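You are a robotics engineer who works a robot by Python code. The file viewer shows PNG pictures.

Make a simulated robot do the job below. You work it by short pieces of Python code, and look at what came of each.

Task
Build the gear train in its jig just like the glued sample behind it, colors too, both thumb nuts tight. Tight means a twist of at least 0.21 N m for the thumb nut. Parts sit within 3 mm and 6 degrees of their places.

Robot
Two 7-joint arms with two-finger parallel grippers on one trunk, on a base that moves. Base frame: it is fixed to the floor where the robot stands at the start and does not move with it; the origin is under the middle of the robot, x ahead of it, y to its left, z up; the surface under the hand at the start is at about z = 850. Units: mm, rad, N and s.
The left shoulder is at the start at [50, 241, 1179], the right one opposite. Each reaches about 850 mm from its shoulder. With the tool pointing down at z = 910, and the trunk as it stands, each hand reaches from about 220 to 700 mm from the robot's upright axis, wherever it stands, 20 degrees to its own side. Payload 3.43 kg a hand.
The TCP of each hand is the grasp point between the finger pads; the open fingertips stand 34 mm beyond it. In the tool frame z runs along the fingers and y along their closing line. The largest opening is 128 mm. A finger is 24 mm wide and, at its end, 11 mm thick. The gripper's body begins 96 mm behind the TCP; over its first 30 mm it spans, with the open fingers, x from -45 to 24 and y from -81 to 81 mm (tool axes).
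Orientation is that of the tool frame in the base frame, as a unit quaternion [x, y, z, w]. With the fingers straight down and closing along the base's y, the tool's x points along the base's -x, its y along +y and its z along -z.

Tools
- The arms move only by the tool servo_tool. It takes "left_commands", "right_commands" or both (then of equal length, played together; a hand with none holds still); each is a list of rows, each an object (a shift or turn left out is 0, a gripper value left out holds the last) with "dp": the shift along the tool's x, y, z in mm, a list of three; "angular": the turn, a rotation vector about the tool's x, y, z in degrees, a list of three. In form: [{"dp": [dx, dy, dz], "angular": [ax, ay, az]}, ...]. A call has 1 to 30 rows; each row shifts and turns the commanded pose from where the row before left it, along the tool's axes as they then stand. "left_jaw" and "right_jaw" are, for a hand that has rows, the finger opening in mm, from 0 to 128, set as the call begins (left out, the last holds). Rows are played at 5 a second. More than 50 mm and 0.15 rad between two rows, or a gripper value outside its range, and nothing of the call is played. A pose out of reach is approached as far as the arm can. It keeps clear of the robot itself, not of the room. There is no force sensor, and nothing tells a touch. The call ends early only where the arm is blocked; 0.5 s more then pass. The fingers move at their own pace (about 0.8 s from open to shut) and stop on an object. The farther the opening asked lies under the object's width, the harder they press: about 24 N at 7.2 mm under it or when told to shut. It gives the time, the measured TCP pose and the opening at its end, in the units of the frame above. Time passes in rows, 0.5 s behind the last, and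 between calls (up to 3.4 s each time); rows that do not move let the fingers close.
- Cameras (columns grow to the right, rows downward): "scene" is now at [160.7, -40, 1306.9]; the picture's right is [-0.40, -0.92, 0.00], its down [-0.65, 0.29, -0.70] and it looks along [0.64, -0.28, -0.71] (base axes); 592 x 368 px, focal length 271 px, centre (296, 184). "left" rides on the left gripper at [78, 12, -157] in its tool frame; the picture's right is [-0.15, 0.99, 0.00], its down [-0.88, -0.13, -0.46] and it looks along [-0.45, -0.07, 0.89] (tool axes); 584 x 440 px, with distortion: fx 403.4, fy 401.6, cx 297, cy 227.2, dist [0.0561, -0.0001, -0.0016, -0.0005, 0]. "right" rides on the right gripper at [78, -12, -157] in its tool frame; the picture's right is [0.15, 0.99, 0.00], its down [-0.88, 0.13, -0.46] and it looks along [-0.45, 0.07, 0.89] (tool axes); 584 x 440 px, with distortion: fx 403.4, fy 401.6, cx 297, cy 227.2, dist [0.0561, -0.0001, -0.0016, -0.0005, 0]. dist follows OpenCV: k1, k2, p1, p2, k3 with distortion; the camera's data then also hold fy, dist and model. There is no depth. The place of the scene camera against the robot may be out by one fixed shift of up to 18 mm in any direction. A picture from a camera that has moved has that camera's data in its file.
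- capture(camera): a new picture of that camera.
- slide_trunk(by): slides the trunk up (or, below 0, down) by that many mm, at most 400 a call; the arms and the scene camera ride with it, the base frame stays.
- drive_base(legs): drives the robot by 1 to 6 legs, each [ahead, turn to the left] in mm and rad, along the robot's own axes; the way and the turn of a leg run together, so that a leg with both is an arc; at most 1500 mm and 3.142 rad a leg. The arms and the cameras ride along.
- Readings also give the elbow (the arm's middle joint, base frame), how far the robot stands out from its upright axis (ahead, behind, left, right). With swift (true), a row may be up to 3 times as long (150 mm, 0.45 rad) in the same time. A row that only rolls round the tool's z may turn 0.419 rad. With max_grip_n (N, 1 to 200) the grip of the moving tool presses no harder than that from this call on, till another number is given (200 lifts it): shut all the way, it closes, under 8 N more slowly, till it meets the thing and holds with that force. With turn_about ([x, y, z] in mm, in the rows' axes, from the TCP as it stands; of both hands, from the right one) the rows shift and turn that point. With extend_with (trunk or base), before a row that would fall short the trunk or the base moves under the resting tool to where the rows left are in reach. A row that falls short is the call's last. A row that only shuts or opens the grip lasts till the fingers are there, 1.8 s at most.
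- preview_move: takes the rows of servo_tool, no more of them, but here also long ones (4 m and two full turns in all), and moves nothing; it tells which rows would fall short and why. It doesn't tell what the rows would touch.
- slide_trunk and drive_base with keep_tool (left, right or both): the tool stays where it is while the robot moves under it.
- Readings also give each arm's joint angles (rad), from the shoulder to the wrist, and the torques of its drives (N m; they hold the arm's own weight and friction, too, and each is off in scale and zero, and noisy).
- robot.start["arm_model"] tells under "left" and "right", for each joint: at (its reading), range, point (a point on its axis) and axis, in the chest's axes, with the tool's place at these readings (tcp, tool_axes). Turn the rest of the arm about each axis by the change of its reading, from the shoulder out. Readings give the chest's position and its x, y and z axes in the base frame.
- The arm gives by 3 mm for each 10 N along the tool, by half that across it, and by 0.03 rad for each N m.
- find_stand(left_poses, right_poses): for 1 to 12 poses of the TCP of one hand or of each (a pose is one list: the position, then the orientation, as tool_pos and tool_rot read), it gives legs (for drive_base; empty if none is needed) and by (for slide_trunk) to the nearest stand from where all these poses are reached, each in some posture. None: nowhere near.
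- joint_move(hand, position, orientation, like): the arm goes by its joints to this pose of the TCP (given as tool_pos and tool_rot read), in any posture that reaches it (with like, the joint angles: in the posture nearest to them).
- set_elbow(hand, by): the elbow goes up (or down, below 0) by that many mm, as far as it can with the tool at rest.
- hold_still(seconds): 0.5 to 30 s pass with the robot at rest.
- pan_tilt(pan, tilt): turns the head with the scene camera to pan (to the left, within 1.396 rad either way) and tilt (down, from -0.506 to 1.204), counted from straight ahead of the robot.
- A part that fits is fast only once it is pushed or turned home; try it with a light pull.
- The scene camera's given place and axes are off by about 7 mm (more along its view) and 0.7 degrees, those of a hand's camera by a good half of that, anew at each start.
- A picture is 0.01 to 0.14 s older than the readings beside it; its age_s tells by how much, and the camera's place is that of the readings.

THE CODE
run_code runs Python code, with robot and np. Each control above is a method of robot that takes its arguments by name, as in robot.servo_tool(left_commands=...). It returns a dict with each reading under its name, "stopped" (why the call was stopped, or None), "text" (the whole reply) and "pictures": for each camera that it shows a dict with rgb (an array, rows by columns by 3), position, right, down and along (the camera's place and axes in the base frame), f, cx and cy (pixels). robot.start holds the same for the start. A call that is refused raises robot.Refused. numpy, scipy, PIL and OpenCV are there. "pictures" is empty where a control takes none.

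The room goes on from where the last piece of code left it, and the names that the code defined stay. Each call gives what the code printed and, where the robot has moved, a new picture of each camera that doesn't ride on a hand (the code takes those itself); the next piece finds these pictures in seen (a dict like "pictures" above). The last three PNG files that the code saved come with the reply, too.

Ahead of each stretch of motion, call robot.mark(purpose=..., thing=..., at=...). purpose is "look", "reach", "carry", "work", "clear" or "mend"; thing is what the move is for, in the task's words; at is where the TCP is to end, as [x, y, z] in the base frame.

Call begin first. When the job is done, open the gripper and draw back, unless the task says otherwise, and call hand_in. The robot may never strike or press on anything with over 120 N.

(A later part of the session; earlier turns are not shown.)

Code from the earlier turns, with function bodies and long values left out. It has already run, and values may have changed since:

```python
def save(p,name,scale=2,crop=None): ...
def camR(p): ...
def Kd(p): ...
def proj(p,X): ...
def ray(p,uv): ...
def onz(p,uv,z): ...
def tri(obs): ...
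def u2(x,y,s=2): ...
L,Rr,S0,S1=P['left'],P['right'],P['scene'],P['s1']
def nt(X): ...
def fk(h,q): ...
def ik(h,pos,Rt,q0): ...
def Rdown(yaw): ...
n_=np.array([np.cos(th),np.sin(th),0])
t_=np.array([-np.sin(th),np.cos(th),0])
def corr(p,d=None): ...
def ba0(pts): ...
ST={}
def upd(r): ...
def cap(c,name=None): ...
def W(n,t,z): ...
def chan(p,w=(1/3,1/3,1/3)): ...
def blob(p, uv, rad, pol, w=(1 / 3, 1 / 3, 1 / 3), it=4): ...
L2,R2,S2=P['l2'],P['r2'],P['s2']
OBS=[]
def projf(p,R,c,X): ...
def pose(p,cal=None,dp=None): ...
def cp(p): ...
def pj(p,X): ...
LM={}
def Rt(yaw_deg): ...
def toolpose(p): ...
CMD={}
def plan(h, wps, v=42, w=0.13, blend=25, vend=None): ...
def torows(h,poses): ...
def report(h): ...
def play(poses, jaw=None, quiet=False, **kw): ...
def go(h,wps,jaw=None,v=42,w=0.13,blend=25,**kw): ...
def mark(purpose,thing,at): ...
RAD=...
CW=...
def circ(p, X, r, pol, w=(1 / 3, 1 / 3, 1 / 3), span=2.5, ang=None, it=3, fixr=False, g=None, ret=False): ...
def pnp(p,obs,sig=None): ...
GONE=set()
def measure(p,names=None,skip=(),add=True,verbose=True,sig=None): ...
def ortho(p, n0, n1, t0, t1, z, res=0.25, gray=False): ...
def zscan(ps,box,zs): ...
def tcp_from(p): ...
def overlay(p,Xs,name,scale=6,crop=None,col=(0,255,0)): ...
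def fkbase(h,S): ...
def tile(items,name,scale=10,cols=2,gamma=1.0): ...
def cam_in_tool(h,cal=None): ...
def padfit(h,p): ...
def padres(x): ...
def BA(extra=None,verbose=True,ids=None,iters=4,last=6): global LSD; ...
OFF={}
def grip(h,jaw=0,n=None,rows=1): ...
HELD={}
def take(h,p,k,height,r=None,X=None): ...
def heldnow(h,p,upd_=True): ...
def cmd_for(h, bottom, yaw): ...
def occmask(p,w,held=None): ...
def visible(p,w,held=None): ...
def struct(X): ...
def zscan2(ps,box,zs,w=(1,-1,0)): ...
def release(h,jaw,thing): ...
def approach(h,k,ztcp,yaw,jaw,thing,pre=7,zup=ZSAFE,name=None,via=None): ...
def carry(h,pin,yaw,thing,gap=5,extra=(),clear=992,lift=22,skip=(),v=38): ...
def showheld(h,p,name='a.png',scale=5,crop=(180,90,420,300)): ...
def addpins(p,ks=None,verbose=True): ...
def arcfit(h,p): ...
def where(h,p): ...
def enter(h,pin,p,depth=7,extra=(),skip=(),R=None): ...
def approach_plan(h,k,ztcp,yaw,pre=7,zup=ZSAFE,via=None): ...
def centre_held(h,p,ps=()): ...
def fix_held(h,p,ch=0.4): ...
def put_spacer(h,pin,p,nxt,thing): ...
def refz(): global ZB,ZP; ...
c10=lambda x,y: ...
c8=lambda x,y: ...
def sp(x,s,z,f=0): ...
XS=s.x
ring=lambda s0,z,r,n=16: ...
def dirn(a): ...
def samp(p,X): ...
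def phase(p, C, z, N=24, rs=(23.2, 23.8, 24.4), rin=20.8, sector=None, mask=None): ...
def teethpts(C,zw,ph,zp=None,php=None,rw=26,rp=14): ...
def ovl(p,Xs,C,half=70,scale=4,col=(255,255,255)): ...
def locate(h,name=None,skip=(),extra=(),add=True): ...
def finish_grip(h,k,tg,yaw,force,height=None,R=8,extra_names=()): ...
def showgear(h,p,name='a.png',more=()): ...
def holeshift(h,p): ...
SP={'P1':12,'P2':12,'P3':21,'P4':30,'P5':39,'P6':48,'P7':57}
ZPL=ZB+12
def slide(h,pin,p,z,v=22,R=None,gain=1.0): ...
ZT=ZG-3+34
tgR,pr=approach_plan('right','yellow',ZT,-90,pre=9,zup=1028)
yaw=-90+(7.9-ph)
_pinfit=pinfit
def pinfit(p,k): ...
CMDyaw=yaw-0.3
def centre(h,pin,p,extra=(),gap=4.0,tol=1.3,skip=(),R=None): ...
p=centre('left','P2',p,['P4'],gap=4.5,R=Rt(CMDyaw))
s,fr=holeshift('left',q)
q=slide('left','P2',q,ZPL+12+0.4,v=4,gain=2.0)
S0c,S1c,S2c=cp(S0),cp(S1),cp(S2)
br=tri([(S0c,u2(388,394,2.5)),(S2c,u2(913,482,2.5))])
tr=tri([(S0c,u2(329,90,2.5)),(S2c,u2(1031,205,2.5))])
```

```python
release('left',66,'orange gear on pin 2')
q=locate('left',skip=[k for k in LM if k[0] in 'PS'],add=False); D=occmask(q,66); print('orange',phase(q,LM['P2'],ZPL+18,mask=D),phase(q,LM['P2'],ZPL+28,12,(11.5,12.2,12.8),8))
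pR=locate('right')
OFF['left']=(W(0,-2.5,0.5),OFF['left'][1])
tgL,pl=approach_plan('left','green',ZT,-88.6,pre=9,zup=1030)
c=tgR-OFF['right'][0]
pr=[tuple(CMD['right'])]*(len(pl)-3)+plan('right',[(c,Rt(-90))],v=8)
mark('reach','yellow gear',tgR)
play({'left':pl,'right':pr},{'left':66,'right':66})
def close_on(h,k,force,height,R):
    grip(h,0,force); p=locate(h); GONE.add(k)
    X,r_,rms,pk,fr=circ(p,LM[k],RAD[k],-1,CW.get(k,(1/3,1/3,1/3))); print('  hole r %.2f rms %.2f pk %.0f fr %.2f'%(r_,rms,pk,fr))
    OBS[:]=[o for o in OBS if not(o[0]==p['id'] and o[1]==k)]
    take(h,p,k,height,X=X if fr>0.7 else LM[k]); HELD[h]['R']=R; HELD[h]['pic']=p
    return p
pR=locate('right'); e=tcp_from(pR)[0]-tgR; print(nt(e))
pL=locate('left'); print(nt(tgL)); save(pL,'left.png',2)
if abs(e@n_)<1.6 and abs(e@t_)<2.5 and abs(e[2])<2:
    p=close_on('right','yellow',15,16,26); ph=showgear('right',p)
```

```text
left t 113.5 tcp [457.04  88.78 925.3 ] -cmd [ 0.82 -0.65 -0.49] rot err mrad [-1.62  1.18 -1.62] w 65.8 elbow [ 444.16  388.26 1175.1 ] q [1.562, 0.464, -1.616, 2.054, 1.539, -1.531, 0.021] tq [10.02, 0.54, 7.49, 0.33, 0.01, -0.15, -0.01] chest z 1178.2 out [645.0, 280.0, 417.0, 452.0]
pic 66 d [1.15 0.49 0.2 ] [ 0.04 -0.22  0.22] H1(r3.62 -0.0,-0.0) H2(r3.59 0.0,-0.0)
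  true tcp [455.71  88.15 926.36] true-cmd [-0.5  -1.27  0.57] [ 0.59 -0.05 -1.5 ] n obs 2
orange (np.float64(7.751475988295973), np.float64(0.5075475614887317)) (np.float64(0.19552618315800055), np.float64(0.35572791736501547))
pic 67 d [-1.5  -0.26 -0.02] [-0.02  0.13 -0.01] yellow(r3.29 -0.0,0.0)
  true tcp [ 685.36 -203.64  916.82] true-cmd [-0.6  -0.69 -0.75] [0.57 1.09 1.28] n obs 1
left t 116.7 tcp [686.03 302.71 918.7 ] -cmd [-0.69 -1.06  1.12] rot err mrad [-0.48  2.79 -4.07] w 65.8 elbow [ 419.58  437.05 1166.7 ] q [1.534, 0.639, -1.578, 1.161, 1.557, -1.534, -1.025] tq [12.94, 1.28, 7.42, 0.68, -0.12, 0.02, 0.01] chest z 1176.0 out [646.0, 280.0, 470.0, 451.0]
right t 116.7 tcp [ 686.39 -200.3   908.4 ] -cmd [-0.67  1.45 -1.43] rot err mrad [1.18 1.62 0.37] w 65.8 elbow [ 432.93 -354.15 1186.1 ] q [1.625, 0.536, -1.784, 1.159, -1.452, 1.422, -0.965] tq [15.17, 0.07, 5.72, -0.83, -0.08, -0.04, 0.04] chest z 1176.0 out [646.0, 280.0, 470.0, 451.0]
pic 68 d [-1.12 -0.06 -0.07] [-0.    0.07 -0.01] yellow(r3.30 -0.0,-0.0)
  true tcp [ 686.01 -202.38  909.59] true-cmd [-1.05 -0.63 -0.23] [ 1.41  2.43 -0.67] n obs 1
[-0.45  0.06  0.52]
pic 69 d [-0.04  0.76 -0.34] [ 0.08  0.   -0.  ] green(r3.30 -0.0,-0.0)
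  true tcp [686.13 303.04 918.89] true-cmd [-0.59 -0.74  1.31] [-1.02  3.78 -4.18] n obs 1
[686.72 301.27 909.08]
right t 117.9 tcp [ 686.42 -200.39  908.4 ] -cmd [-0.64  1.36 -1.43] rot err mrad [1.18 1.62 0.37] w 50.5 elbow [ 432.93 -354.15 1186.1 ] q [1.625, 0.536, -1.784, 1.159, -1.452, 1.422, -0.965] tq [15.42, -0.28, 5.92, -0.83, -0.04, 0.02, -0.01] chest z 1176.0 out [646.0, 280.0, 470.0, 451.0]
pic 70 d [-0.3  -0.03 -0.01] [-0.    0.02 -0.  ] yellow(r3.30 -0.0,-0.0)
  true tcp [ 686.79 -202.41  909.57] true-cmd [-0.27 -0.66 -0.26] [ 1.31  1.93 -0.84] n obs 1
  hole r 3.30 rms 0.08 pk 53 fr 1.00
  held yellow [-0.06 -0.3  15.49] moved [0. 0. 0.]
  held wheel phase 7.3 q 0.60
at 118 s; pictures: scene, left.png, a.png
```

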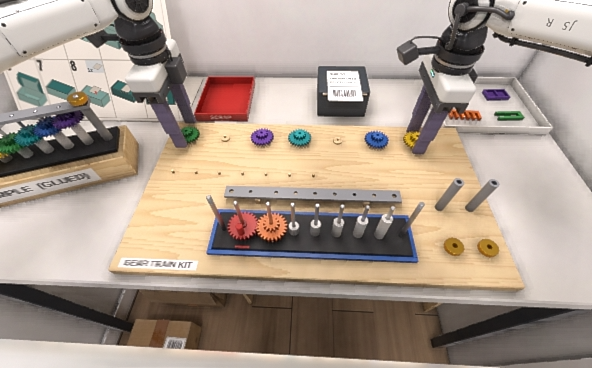

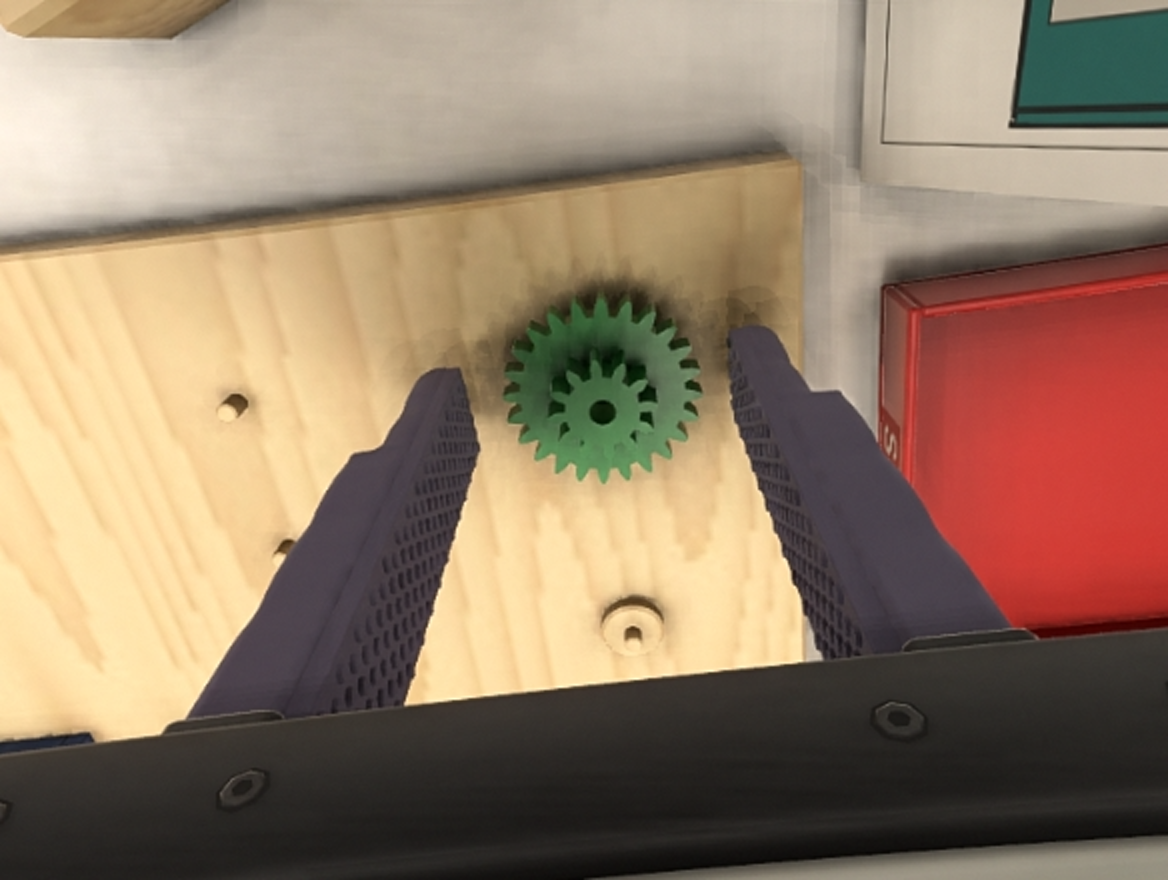

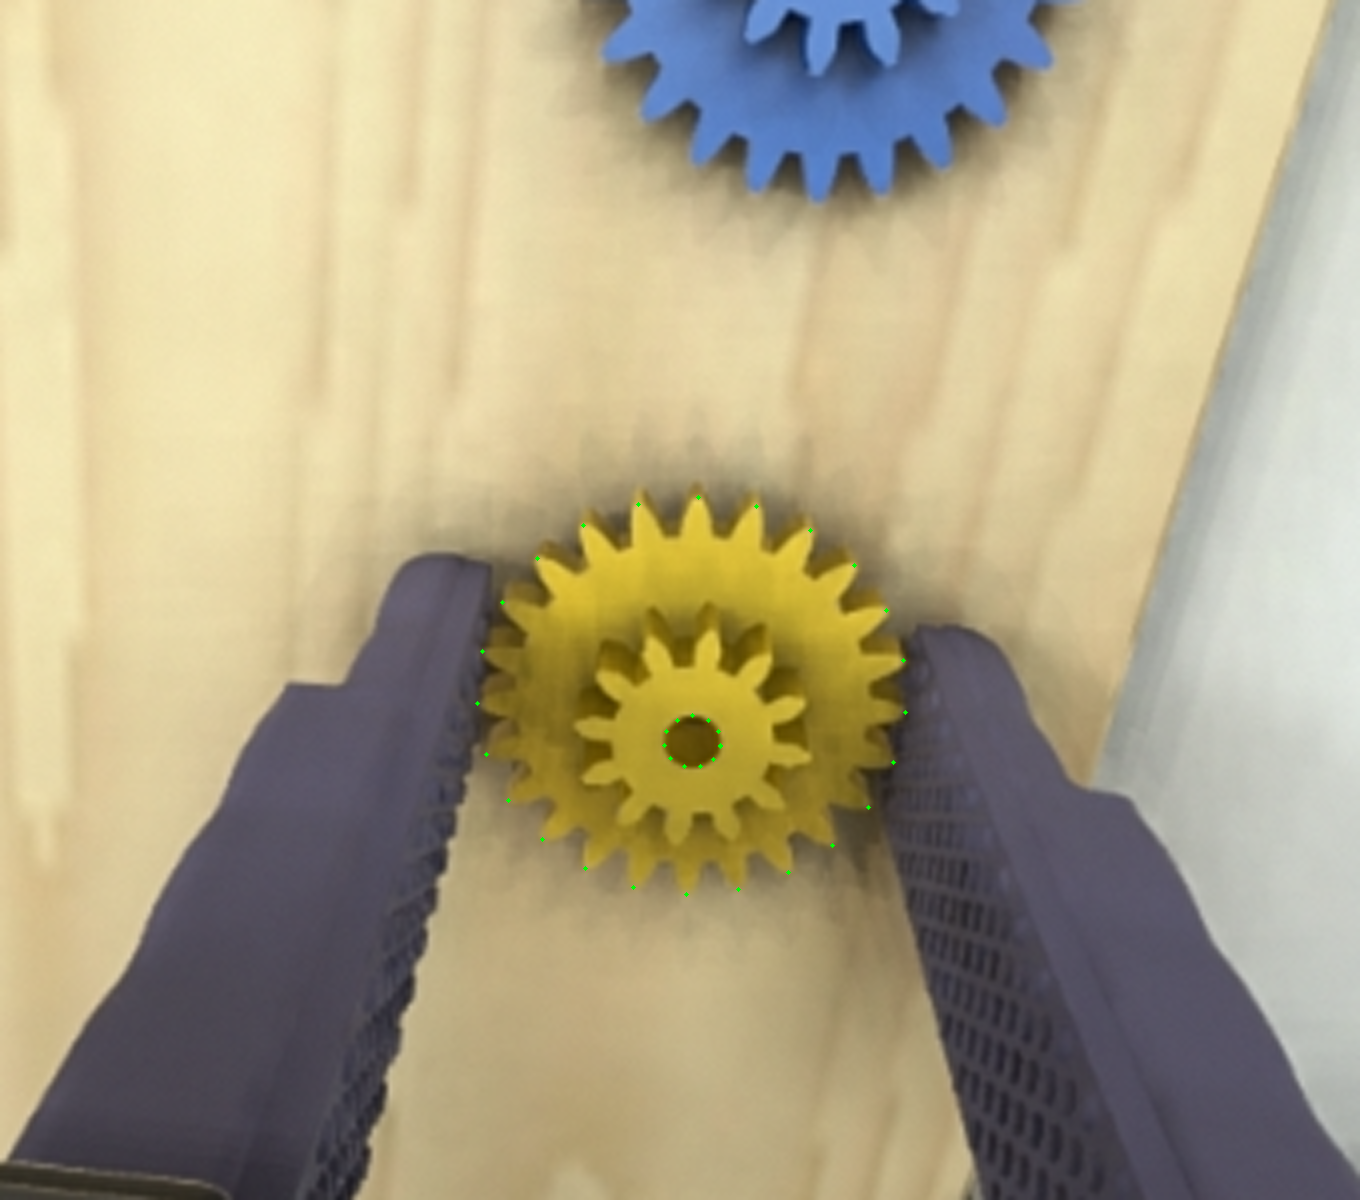

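```python
OFF['right']=(W(-1,-2,-0.3),OFF['right'][1])
p,bot=carry('right','P3',-89.9,'yellow gear to pin 3',gap=8,clear=996,extra=['P4','P5'])
def prevphase(h,p,pin,first=False):
    D=occmask(p,p['w'],HELD.get(h)); z=ZPL+SP[pin]
    a=phase(p,LM[pin],z+6,mask=D); b=phase(p,LM[pin],z+16,12,(11.5,12.2,12.8),8,mask=D); print('  prev wheel %.1f (%.2f) pinion %.1f (%.2f)'%(*a,*b)); return a,b
prevphase('right',p,'P2'); showgear('right',p)
```

```text
right t 120.9 tcp [ 457.81   53.07 1009.2 ] -cmd [-0.1   0.17 -0.42] rot err mrad [ 1.17  1.62 -1.38] w 50.5 elbow [ 453.36 -249.73 1266.7 ] q [1.871, 0.171, -1.655, 1.81, -1.288, 1.471, 0.038] tq [11.21, 1.61, 6.17, -1.6, -0.1, -0.07, -0.01] chest z 1178.9 out [646.0, 280.0, 470.0, 324.0]
pic 71 d [-1.2   0.29  0.48] [ 0.25  0.42 -0.08] H1(r3.54 0.0,-0.1) H2(r3.53 -0.1,0.0) H3(r3.50 0.0,0.1) H7(r3.46 -0.0,-0.0)
   pins [('P2', [-0.1, -0.0])]
  true tcp [ 457.59   52.36 1009.33] true-cmd [-0.32 -0.54 -0.28] [-0.99  1.19 -1.58] n obs 5
  held shift in tool [ 0.04 -0.   -0.  ] r 3.29 rms 0.07 pk 40 fr 1.00
  bottom-pin [0.65 1.43 8.02]
  prev wheel 7.4 (0.65) pinion 0.3 (0.45)
  held wheel phase 7.4 q 0.51
at 121 s; pictures: scene, a.png
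```

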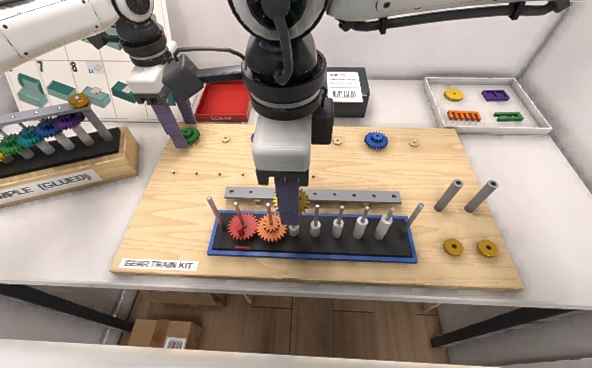

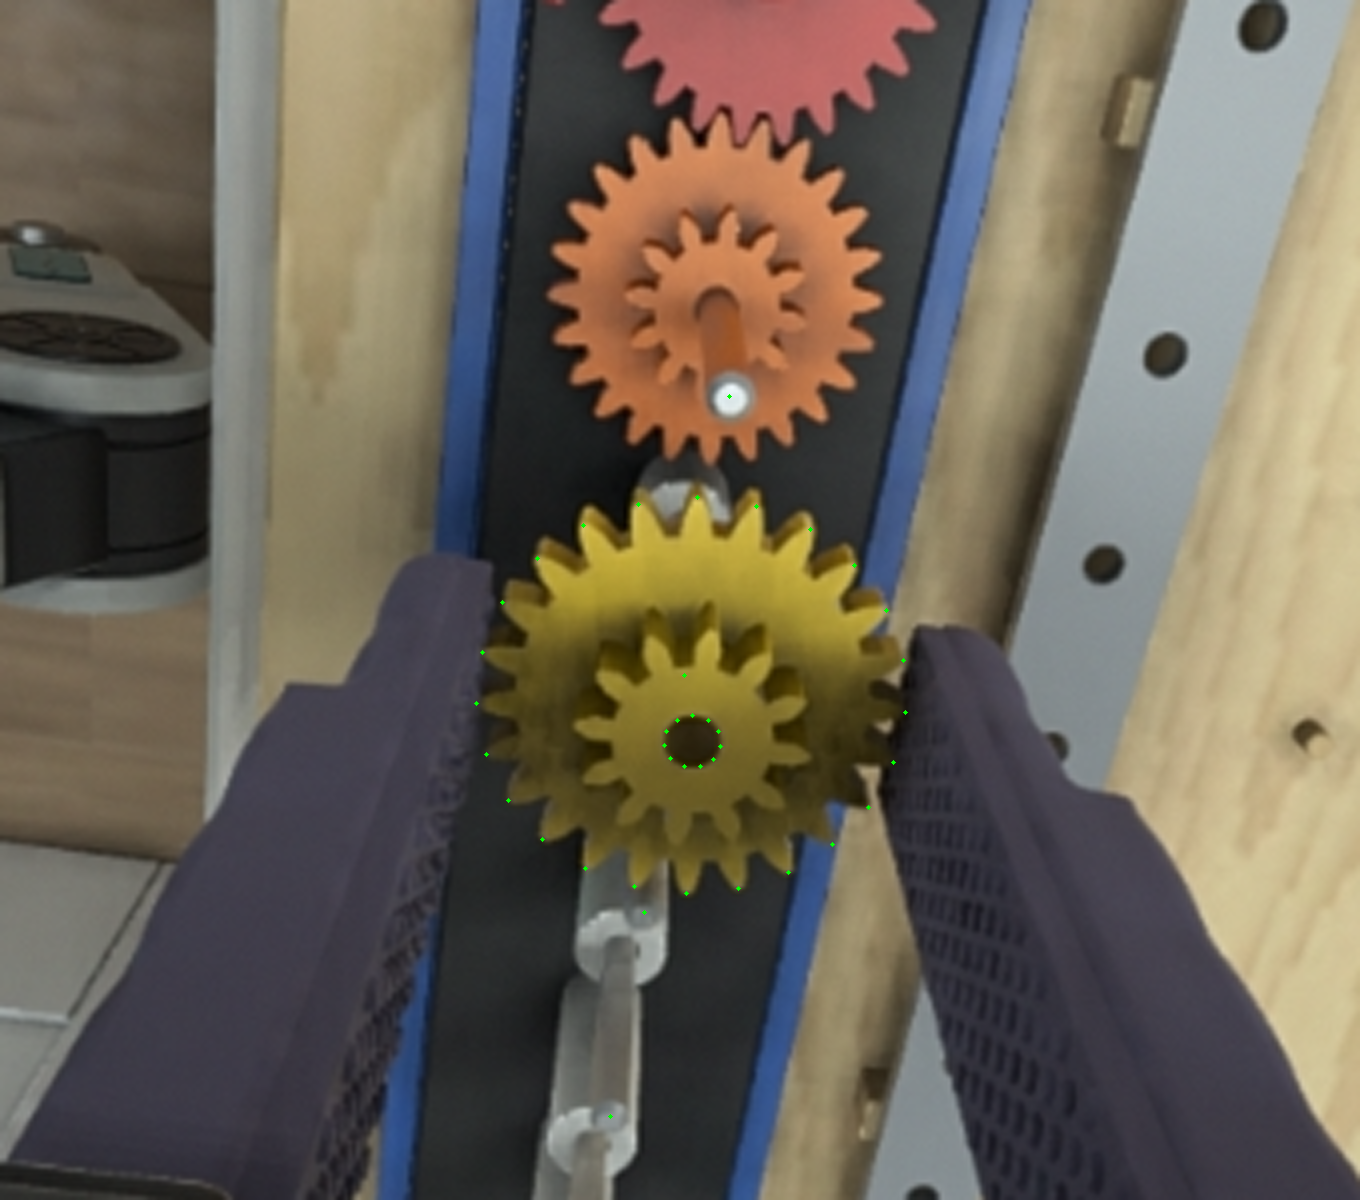

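```python
def seat(h,pin,p,z,gain=1.5,slow=9,v=18):
    top,bot=where(h,p); tg=np.r_[LM[pin][:2],z]; d=tg-bot; d[:2]*=gain; c0,R=CMD[h]; e=c0+d; a=e+[0,0,slow]
    pl=plan(h,[(a,R)],v=v) if a[2]<c0[2]-1 else []
    a=pl[-1][0] if pl else c0
    play({h:pl+[(a+(e-a)*f,R) for f in (0.35,0.7,1.0)]})
    q=locate(h,skip=[k for k in LM if k[0] in 'PS']); print('  bottom-target',nt(where(h,q)[1]-tg)); return q
def put_gear(h,pin,prev,p,extra,thing):
    H_=HELD[h]; z=ZPL+SP[pin]; mark('carry',thing,np.r_[LM[pin][:2],z+H_['top'][2]+H_['H']])
    p=centre(h,pin,p,extra,gap=4.5,tol=1.8)
    q=enter(h,pin,p,depth=7,extra=extra); s,fr=holeshift(h,q); showgear(h,q,'b.png')
    assert abs(where(h,q)[1][2]-LM[pin][2]+7)<2.2 and (np.linalg.norm(s)<0.6 or fr<0.7),'entry doubtful'
    q=seat(h,pin,q,z+0.4); prevphase(h,q,prev); showgear(h,q); return q
q=put_gear('right','P3','P2',p,['P4','P5'],'yellow gear onto pin 3')
```

```text
right t 122.3 tcp [456.53  51.18 993.2 ] -cmd [-0.73 -0.29 -1.4 ] rot err mrad [ 1.17  1.62 -1.38] w 50.5 elbow [ 453.97 -248.69 1258.6 ] q [1.848, 0.173, -1.677, 1.827, -1.318, 1.449, 0.049] tq [11.73, 0.84, 6.14, -1.6, -0.02, -0.06, 0.04] chest z 1178.9 out [646.0, 280.0, 470.0, 326.0]
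pic 72 d [-1.48 -0.72  0.06] [-0.17  0.59 -0.56] H1(r3.55 -0.0,-0.0) H2(r3.54 -0.0,0.0) H3(r3.53 -0.0,0.0) H7(r3.39 -0.0,-0.0)
   pins [('P2', [-0.1, -0.2])]
  true tcp [456.61  50.95 994.25] true-cmd [-0.65 -0.52 -0.36] [-0.55  1.48 -1.64] n obs 5
  bottom-pin [-0.34  0.03 -7.07]
  hole shift [ 0.03 -0.01 -0.  ] r 3.30 fr 1.00
  held wheel phase 7.3 q 0.50
right t 124.2 tcp [458.59  51.64 935.3 ] -cmd [ 0.81  0.22 -1.  ] rot err mrad [ 1.17  1.62 -1.38] w 50.5 elbow [ 460.21 -242.66 1230.6 ] q [1.754, 0.159, -1.77, 1.838, -1.436, 1.361, 0.073] tq [11.55, 0.81, 5.89, -0.71, -0.06, 0.01, 0.04] chest z 1178.9 out [646.0, 280.0, 470.0, 326.0]
pic 73 d [-1.09 -0.44  0.67] [-0.47 -0.    1.22] H1(r3.59 -0.1,-0.1) H2(r3.59 -0.0,0.1) H3(r3.56 0.1,0.0)
  true tcp [457.26  50.61 936.35] true-cmd [-0.52 -0.81  0.05] [-0.48  1.66 -2.67] n obs 3
  bottom-target [ 0.3 -0.3  0.4]
  prev wheel 7.6 (0.65) pinion 0.1 (0.57)
  held wheel phase 7.1 q 0.47
at 124 s; pictures: scene, b.png, a.png
```

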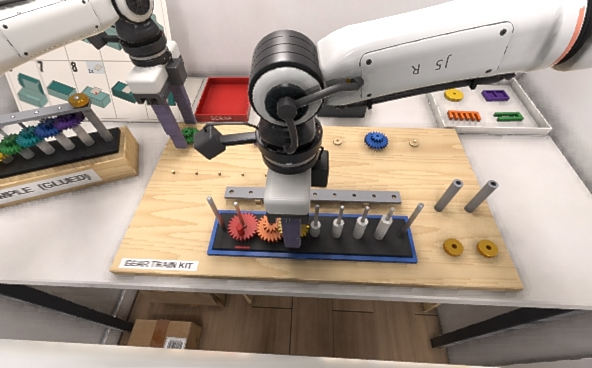

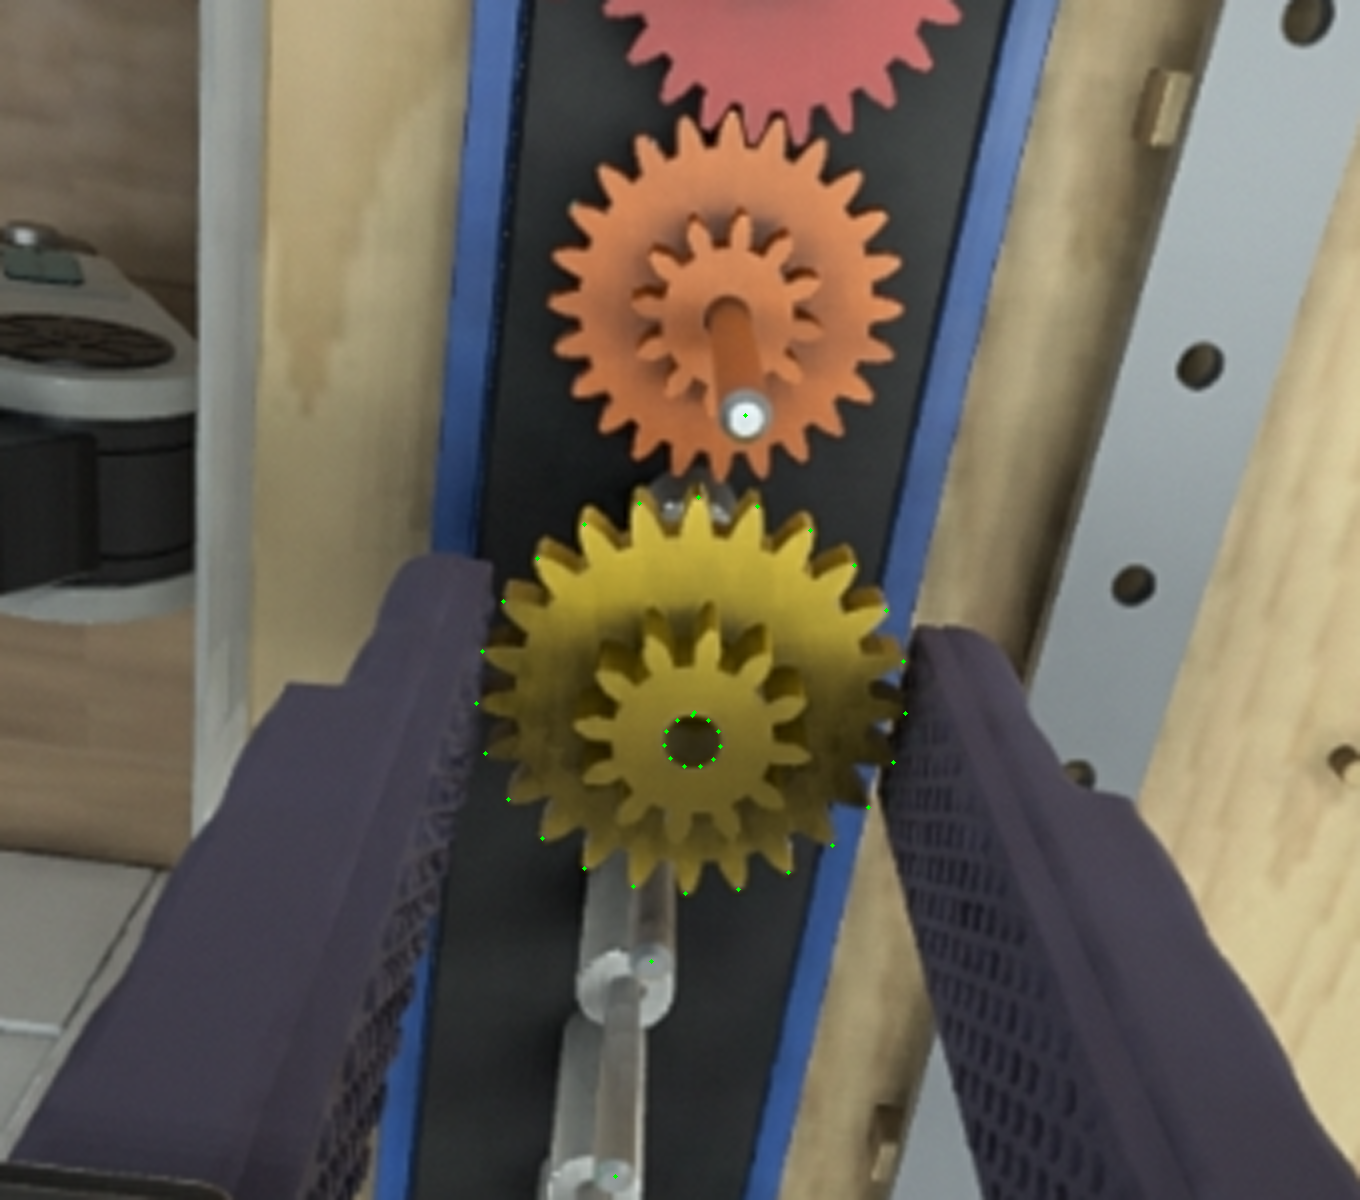

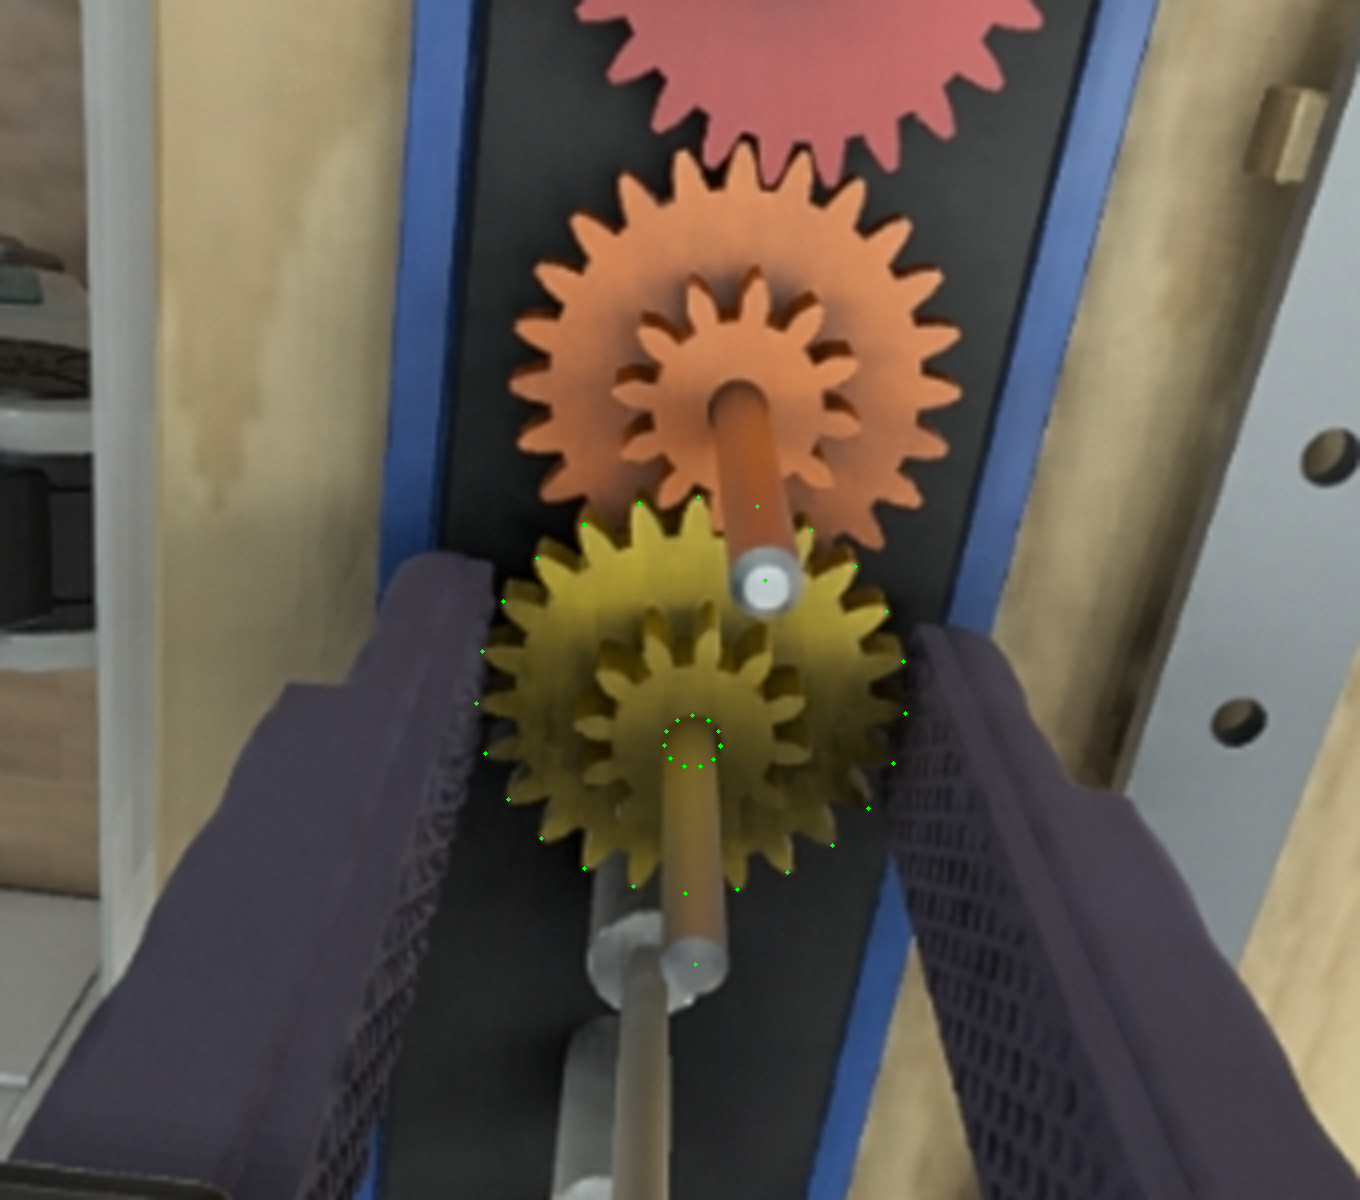

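```python
release('right',66,'yellow gear on pin 3')
pL=locate('left')
c0=CMD['right'][0]; w1=c0.copy(); w1[2]=1036
pr=plan('right',[(w1,Rt(-90)),(W(665,-190,1005),Rt(-90))],v=42,blend=20)
c=tgL-OFF['left'][0]
pl=[tuple(CMD['left'])]*(len(pr)-3)+plan('left',[(c,Rt(-88.6))],v=8)
mark('reach','green gear',tgL)
play({'left':pl,'right':pr},{'left':66,'right':66})
pL=locate('left'); e=tcp_from(pL)[0]-tgL; print(nt(e))
if abs(e@n_)<1.6 and abs(e@t_)<2.5 and abs(e[2])<2:
    p=close_on('left','green',15,16,26); ph=showgear('left',p,'b.png'); assert 49<ST['left_width']<53
    yaw=-88.6+(7.65-ph); print(yaw); OFF['left']=(W(0.5,0,0.3),OFF['left'][1])
    p,bot=carry('left','P4',yaw,'green gear to pin 4',gap=8,clear=998,extra=['P5','P6'])
    prevphase('left',p,'P3'); showgear('left',p)
```

```text
right t 125.0 tcp [458.49  51.61 935.3 ] -cmd [ 0.72  0.19 -1.  ] rot err mrad [ 1.17  1.62 -1.38] w 65.9 elbow [ 460.21 -242.66 1230.6 ] q [1.754, 0.159, -1.77, 1.84, -1.436, 1.361, 0.075] tq [11.82, 0.74, 6.09, -0.93, -0.04, 0.03, -0.04] chest z 1178.9 out [646.0, 280.0, 470.0, 326.0]
pic 74 d [-0.06  0.81 -0.35] [ 0.08  0.01 -0.  ] green(r3.29 -0.0,-0.0)
  true tcp [686.08 302.79 919.06] true-cmd [-0.64 -0.99  1.49] [-1.09  2.58 -4.18] n obs 1
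left t 127.8 tcp [686.12 301.48 907.9 ] -cmd [-1.24 -0.78  0.31] rot err mrad [ 0.    0.   -4.07] w 65.8 elbow [ 415.42  435.28 1161.4 ] q [1.513, 0.632, -1.581, 1.157, 1.546, -1.513, -1.021] tq [12.68, 1.19, 7.04, 0.52, -0.03, -0.04, -0.02] chest z 1177.5 out [646.0, 280.0, 469.0, 462.0]
right t 127.8 tcp [ 662.13 -192.62 1002.4 ] -cmd [-2.87 -2.62 -2.6 ] rot err mrad [2.35 3.24 3.16] w 65.9 elbow [ 418.71 -368.65 1226.1 ] q [1.768, 0.585, -1.703, 1.286, -1.403, 1.597, -0.883] tq [14.8, -0.08, 5.76, -0.6, -0.11, -0.05, 0.05] chest z 1177.5 out [646.0, 280.0, 469.0, 462.0]
pic 75 d [-0.53  0.69 -0.29] [ 0.04  0.03 -0.  ] green(r3.32 -0.0,-0.0)
  true tcp [686.45 300.87 908.84] true-cmd [-0.91 -1.39  1.26] [-0.28  0.49 -1.55] n obs 1
[-0.27 -0.4  -0.23]
left t 129.0 tcp [686.37 301.03 907.8 ] -cmd [-0.99 -1.23  0.21] rot err mrad [ 2.31  3.26 -4.07] w 50.9 elbow [ 418.36  434.65 1163.1 ] q [1.511, 0.628, -1.58, 1.15, 1.546, -1.515, -1.023] tq [13.25, 1.7, 7.16, 1.12, -0.02, 0.14, 0.03] chest z 1177.5 out [647.0, 280.0, 468.0, 462.0]
pic 76 d [-0.37  1.87 -0.83] [ 0.11  0.02 -0.01] green(r3.32 -0.0,-0.0)
  true tcp [686.79 300.95 908.48] true-cmd [-0.57 -1.31  0.89] [ 2.17  6.41 -3.  ] n obs 1
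  hole r 3.32 rms 0.09 pk 48 fr 1.00
  held green [ 0.27  0.03 14.39] moved [ 0.   -0.02  0.  ]
  held wheel phase 8.6 q 0.59
-89.54803643934837
left t 132.3 tcp [ 458.11   13.31 1008.6 ] -cmd [ 2.05 -1.32  0.69] rot err mrad [ 1.62 -1.17  5.27] w 50.9 elbow [ 459.89  314.3  1224.8 ] q [1.71, 0.206, -1.497, 1.841, 1.73, -1.634, 0.089] tq [9.54, 1.54, 7.75, -0.2, -0.07, 0.02, 0.02] chest z 1179.2 out [622.0, 280.0, 335.0, 463.0]
pic 77 d [0.23 0.28 0.07] [ 0.18 -0.13  0.04] H2(r3.60 -0.0,-0.0) H3(r3.61 0.0,0.0) H4(r3.58 0.0,-0.0) H5(r3.54 -0.0,-0.0)
   pins [('P2', [-0.1, -0.2]), ('P3', [0.2, 0.0])]
  true tcp [ 457.92   12.35 1010.12] true-cmd [ 1.86 -2.28  2.21] [ 0.31 -2.37  5.57] n obs 6
  held shift in tool [-0.06  0.01  0.  ] r 3.30 rms 0.26 pk 22 fr 0.92
  bottom-pin [ 1.43 -2.27  9.91]
  prev wheel 7.5 (0.63) pinion 29.7 (0.54)
  held wheel phase 7.6 q 0.46
at 132 s; pictures: scene, b.png, a.png
```

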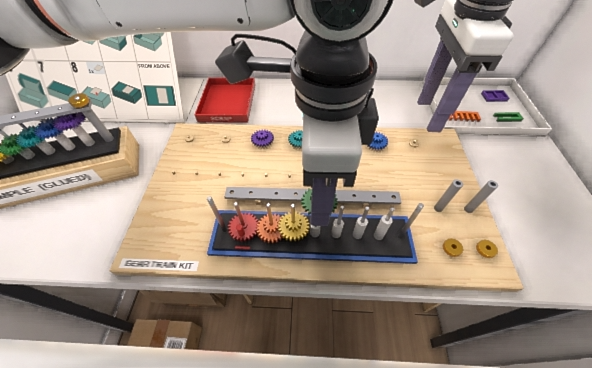

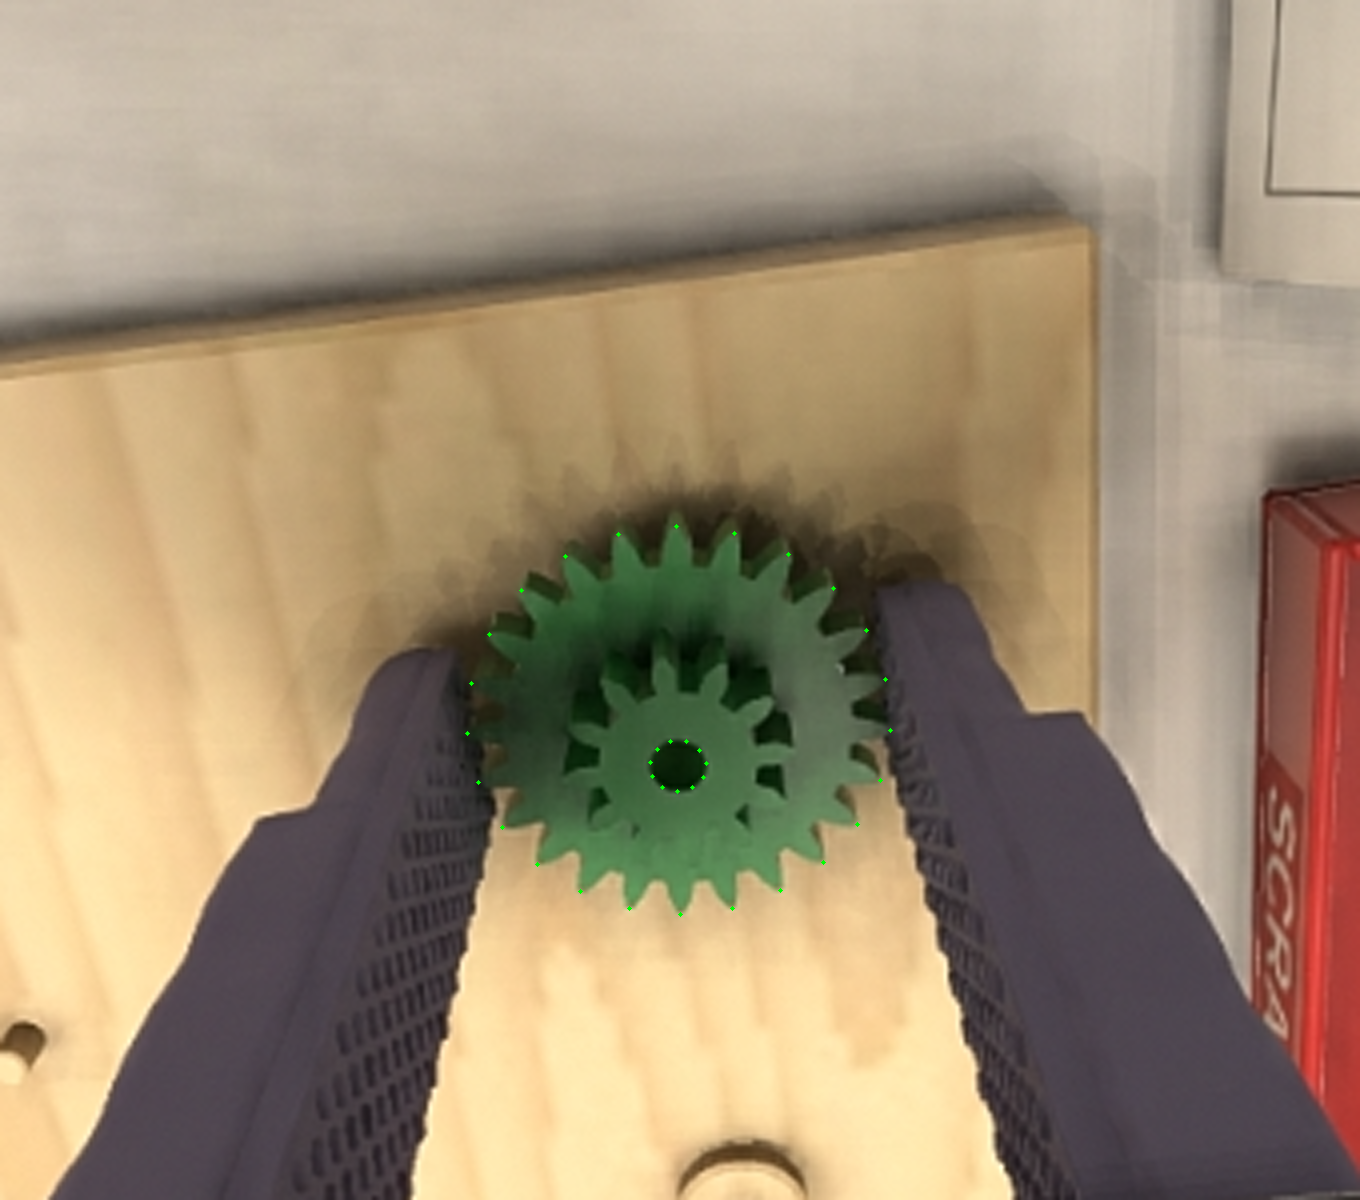

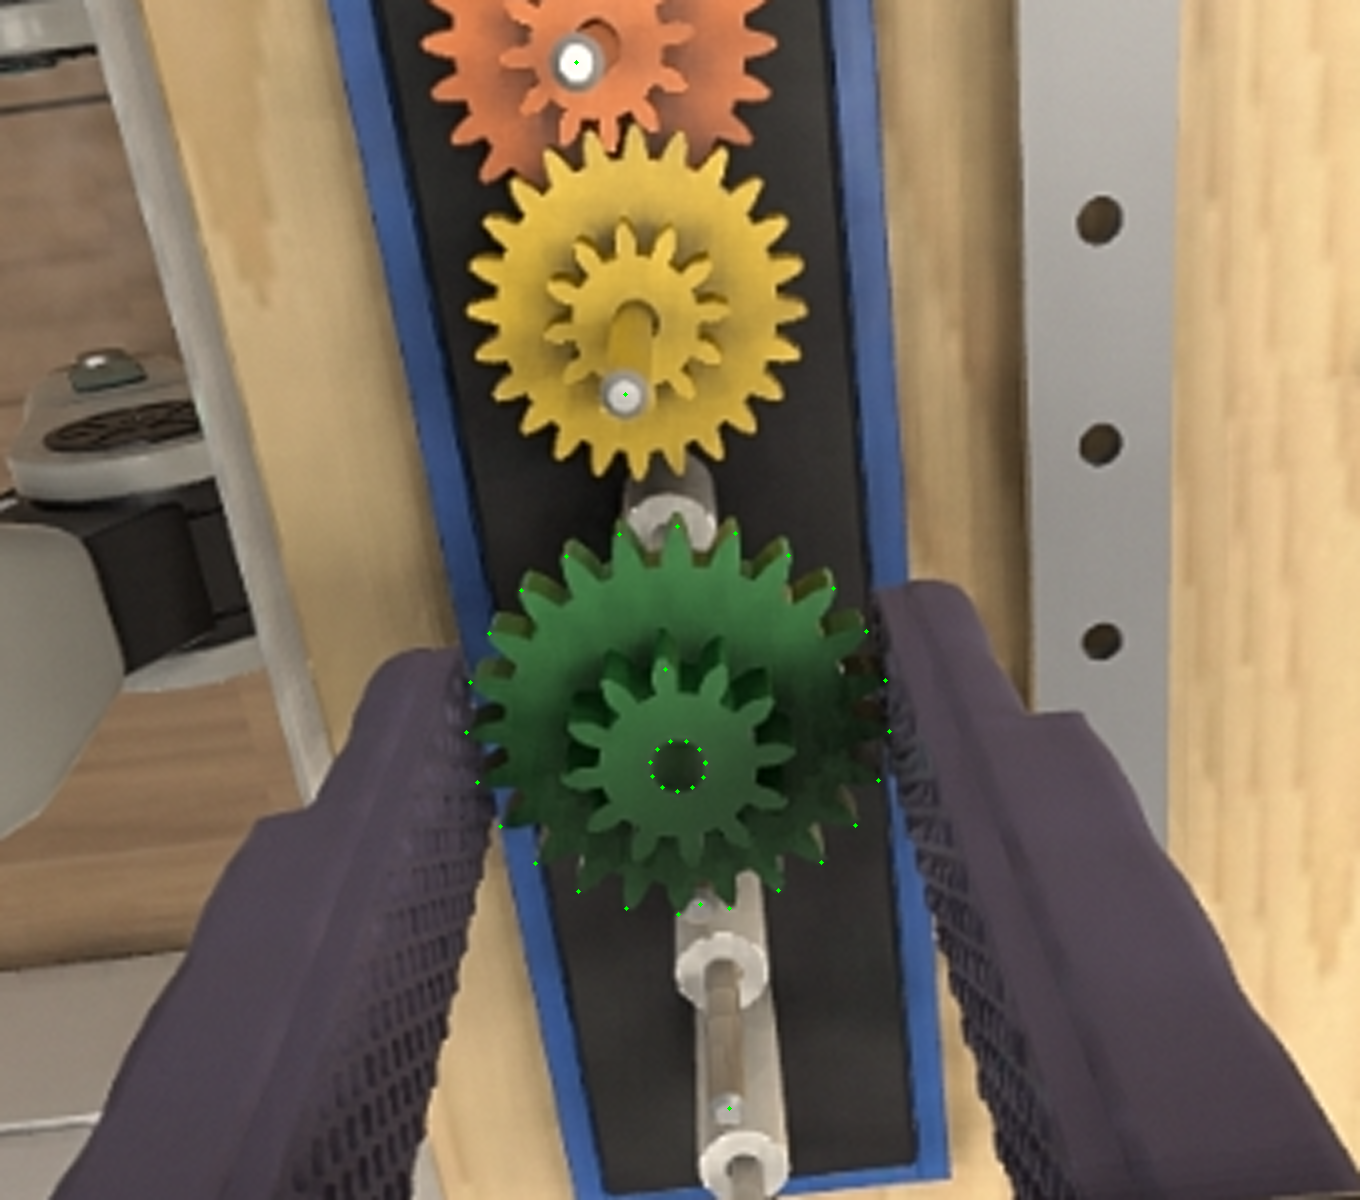

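```python
q=put_gear('left','P4','P3',p,['P5','P6'],'green gear onto pin 4')
```

```text
left t 133.0 tcp [ 457.3    14.84 1002.5 ] -cmd [ 2.38 -1.61 -0.01] rot err mrad [-1.17 -1.62  6.88] w 50.9 elbow [ 466.56  315.1  1217.5 ] q [1.698, 0.216, -1.506, 1.861, 1.716, -1.623, 0.098] tq [10.01, 2.02, 7.73, -0.17, -0.07, -0.02, -0.01] chest z 1179.1 out [622.0, 280.0, 338.0, 463.0]
pic 78 d [ 0.21  0.5  -0.22] [ 0.44 -0.03 -0.68] H2(r3.59 0.0,0.0) H3(r3.58 0.1,-0.0) H4(r3.54 -0.1,-0.0) H5(r3.56 -0.0,-0.0)
   pins [('P2', [-0.2, -0.1]), ('P3', [0.2, 0.0])]
  true tcp [ 455.69   14.78 1002.88] true-cmd [ 0.78 -1.67  0.38] [-0.98 -2.37  6.8 ] n obs 6
  bottom-pin [-0.8   0.12  2.67]
left t 134.3 tcp [455.75  14.76 993.1 ] -cmd [ 0.03 -1.57  0.26] rot err mrad [-0.72 -4.42  5.27] w 50.9 elbow [ 461.31  318.33 1218.7 ] q [1.681, 0.22, -1.52, 1.868, 1.693, -1.609, 0.098] tq [9.33, 2.64, 6.63, 0.24, 0.15, -0.62, -0.01] chest z 1179.2 out [622.0, 280.0, 339.0, 463.0]
pic 79 d [-0.63  0.75  0.16] [ 0.37  0.21 -0.76] H2(r3.60 0.0,-0.0) H3(r3.59 0.0,-0.0) H4(r3.59 0.0,-0.1) H5(r3.58 -0.1,0.1)
   pins [('P2', [-0.1, -0.2]), ('P3', [0.1, 0.1])]
  true tcp [456.36  15.18 993.05] true-cmd [ 0.65 -1.14  0.21] [-2.61 -3.36  5.61] n obs 6
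  bottom-pin [-0.1   0.47 -7.16]
  hole shift [-0.06  0.    0.  ] r 3.34 fr 1.00
  held wheel phase 7.6 q 0.43
left t 136.0 tcp [456.74  15.92 944.5 ] -cmd [0.88 0.3  0.87] rot err mrad [ 1.62 -1.17  6.88] w 50.9 elbow [ 464.48  316.   1187.3 ] q [1.599, 0.216, -1.595, 1.874, 1.59, -1.546, 0.105] tq [10.05, 1.67, 7.64, 0.49, -0.1, -0.04, 0.05] chest z 1179.2 out [622.0, 280.0, 337.0, 463.0]
pic 80 d [0.61 0.41 0.55] [ 0.22 -0.29 -0.56] H2(r3.61 0.0,-0.0) H3(r3.59 0.0,-0.0) H4(r3.60 -0.1,0.1)
  true tcp [456.63  14.22 944.63] true-cmd [ 0.77 -1.39  1.  ] [3.05 0.12 7.34] n obs 3
  bottom-target [ 0.06 -0.31  0.79]
  prev wheel 7.2 (0.62) pinion 29.1 (0.53)
  held wheel phase 8.0 q 0.42
at 136 s; pictures: scene, b.png, a.png
```

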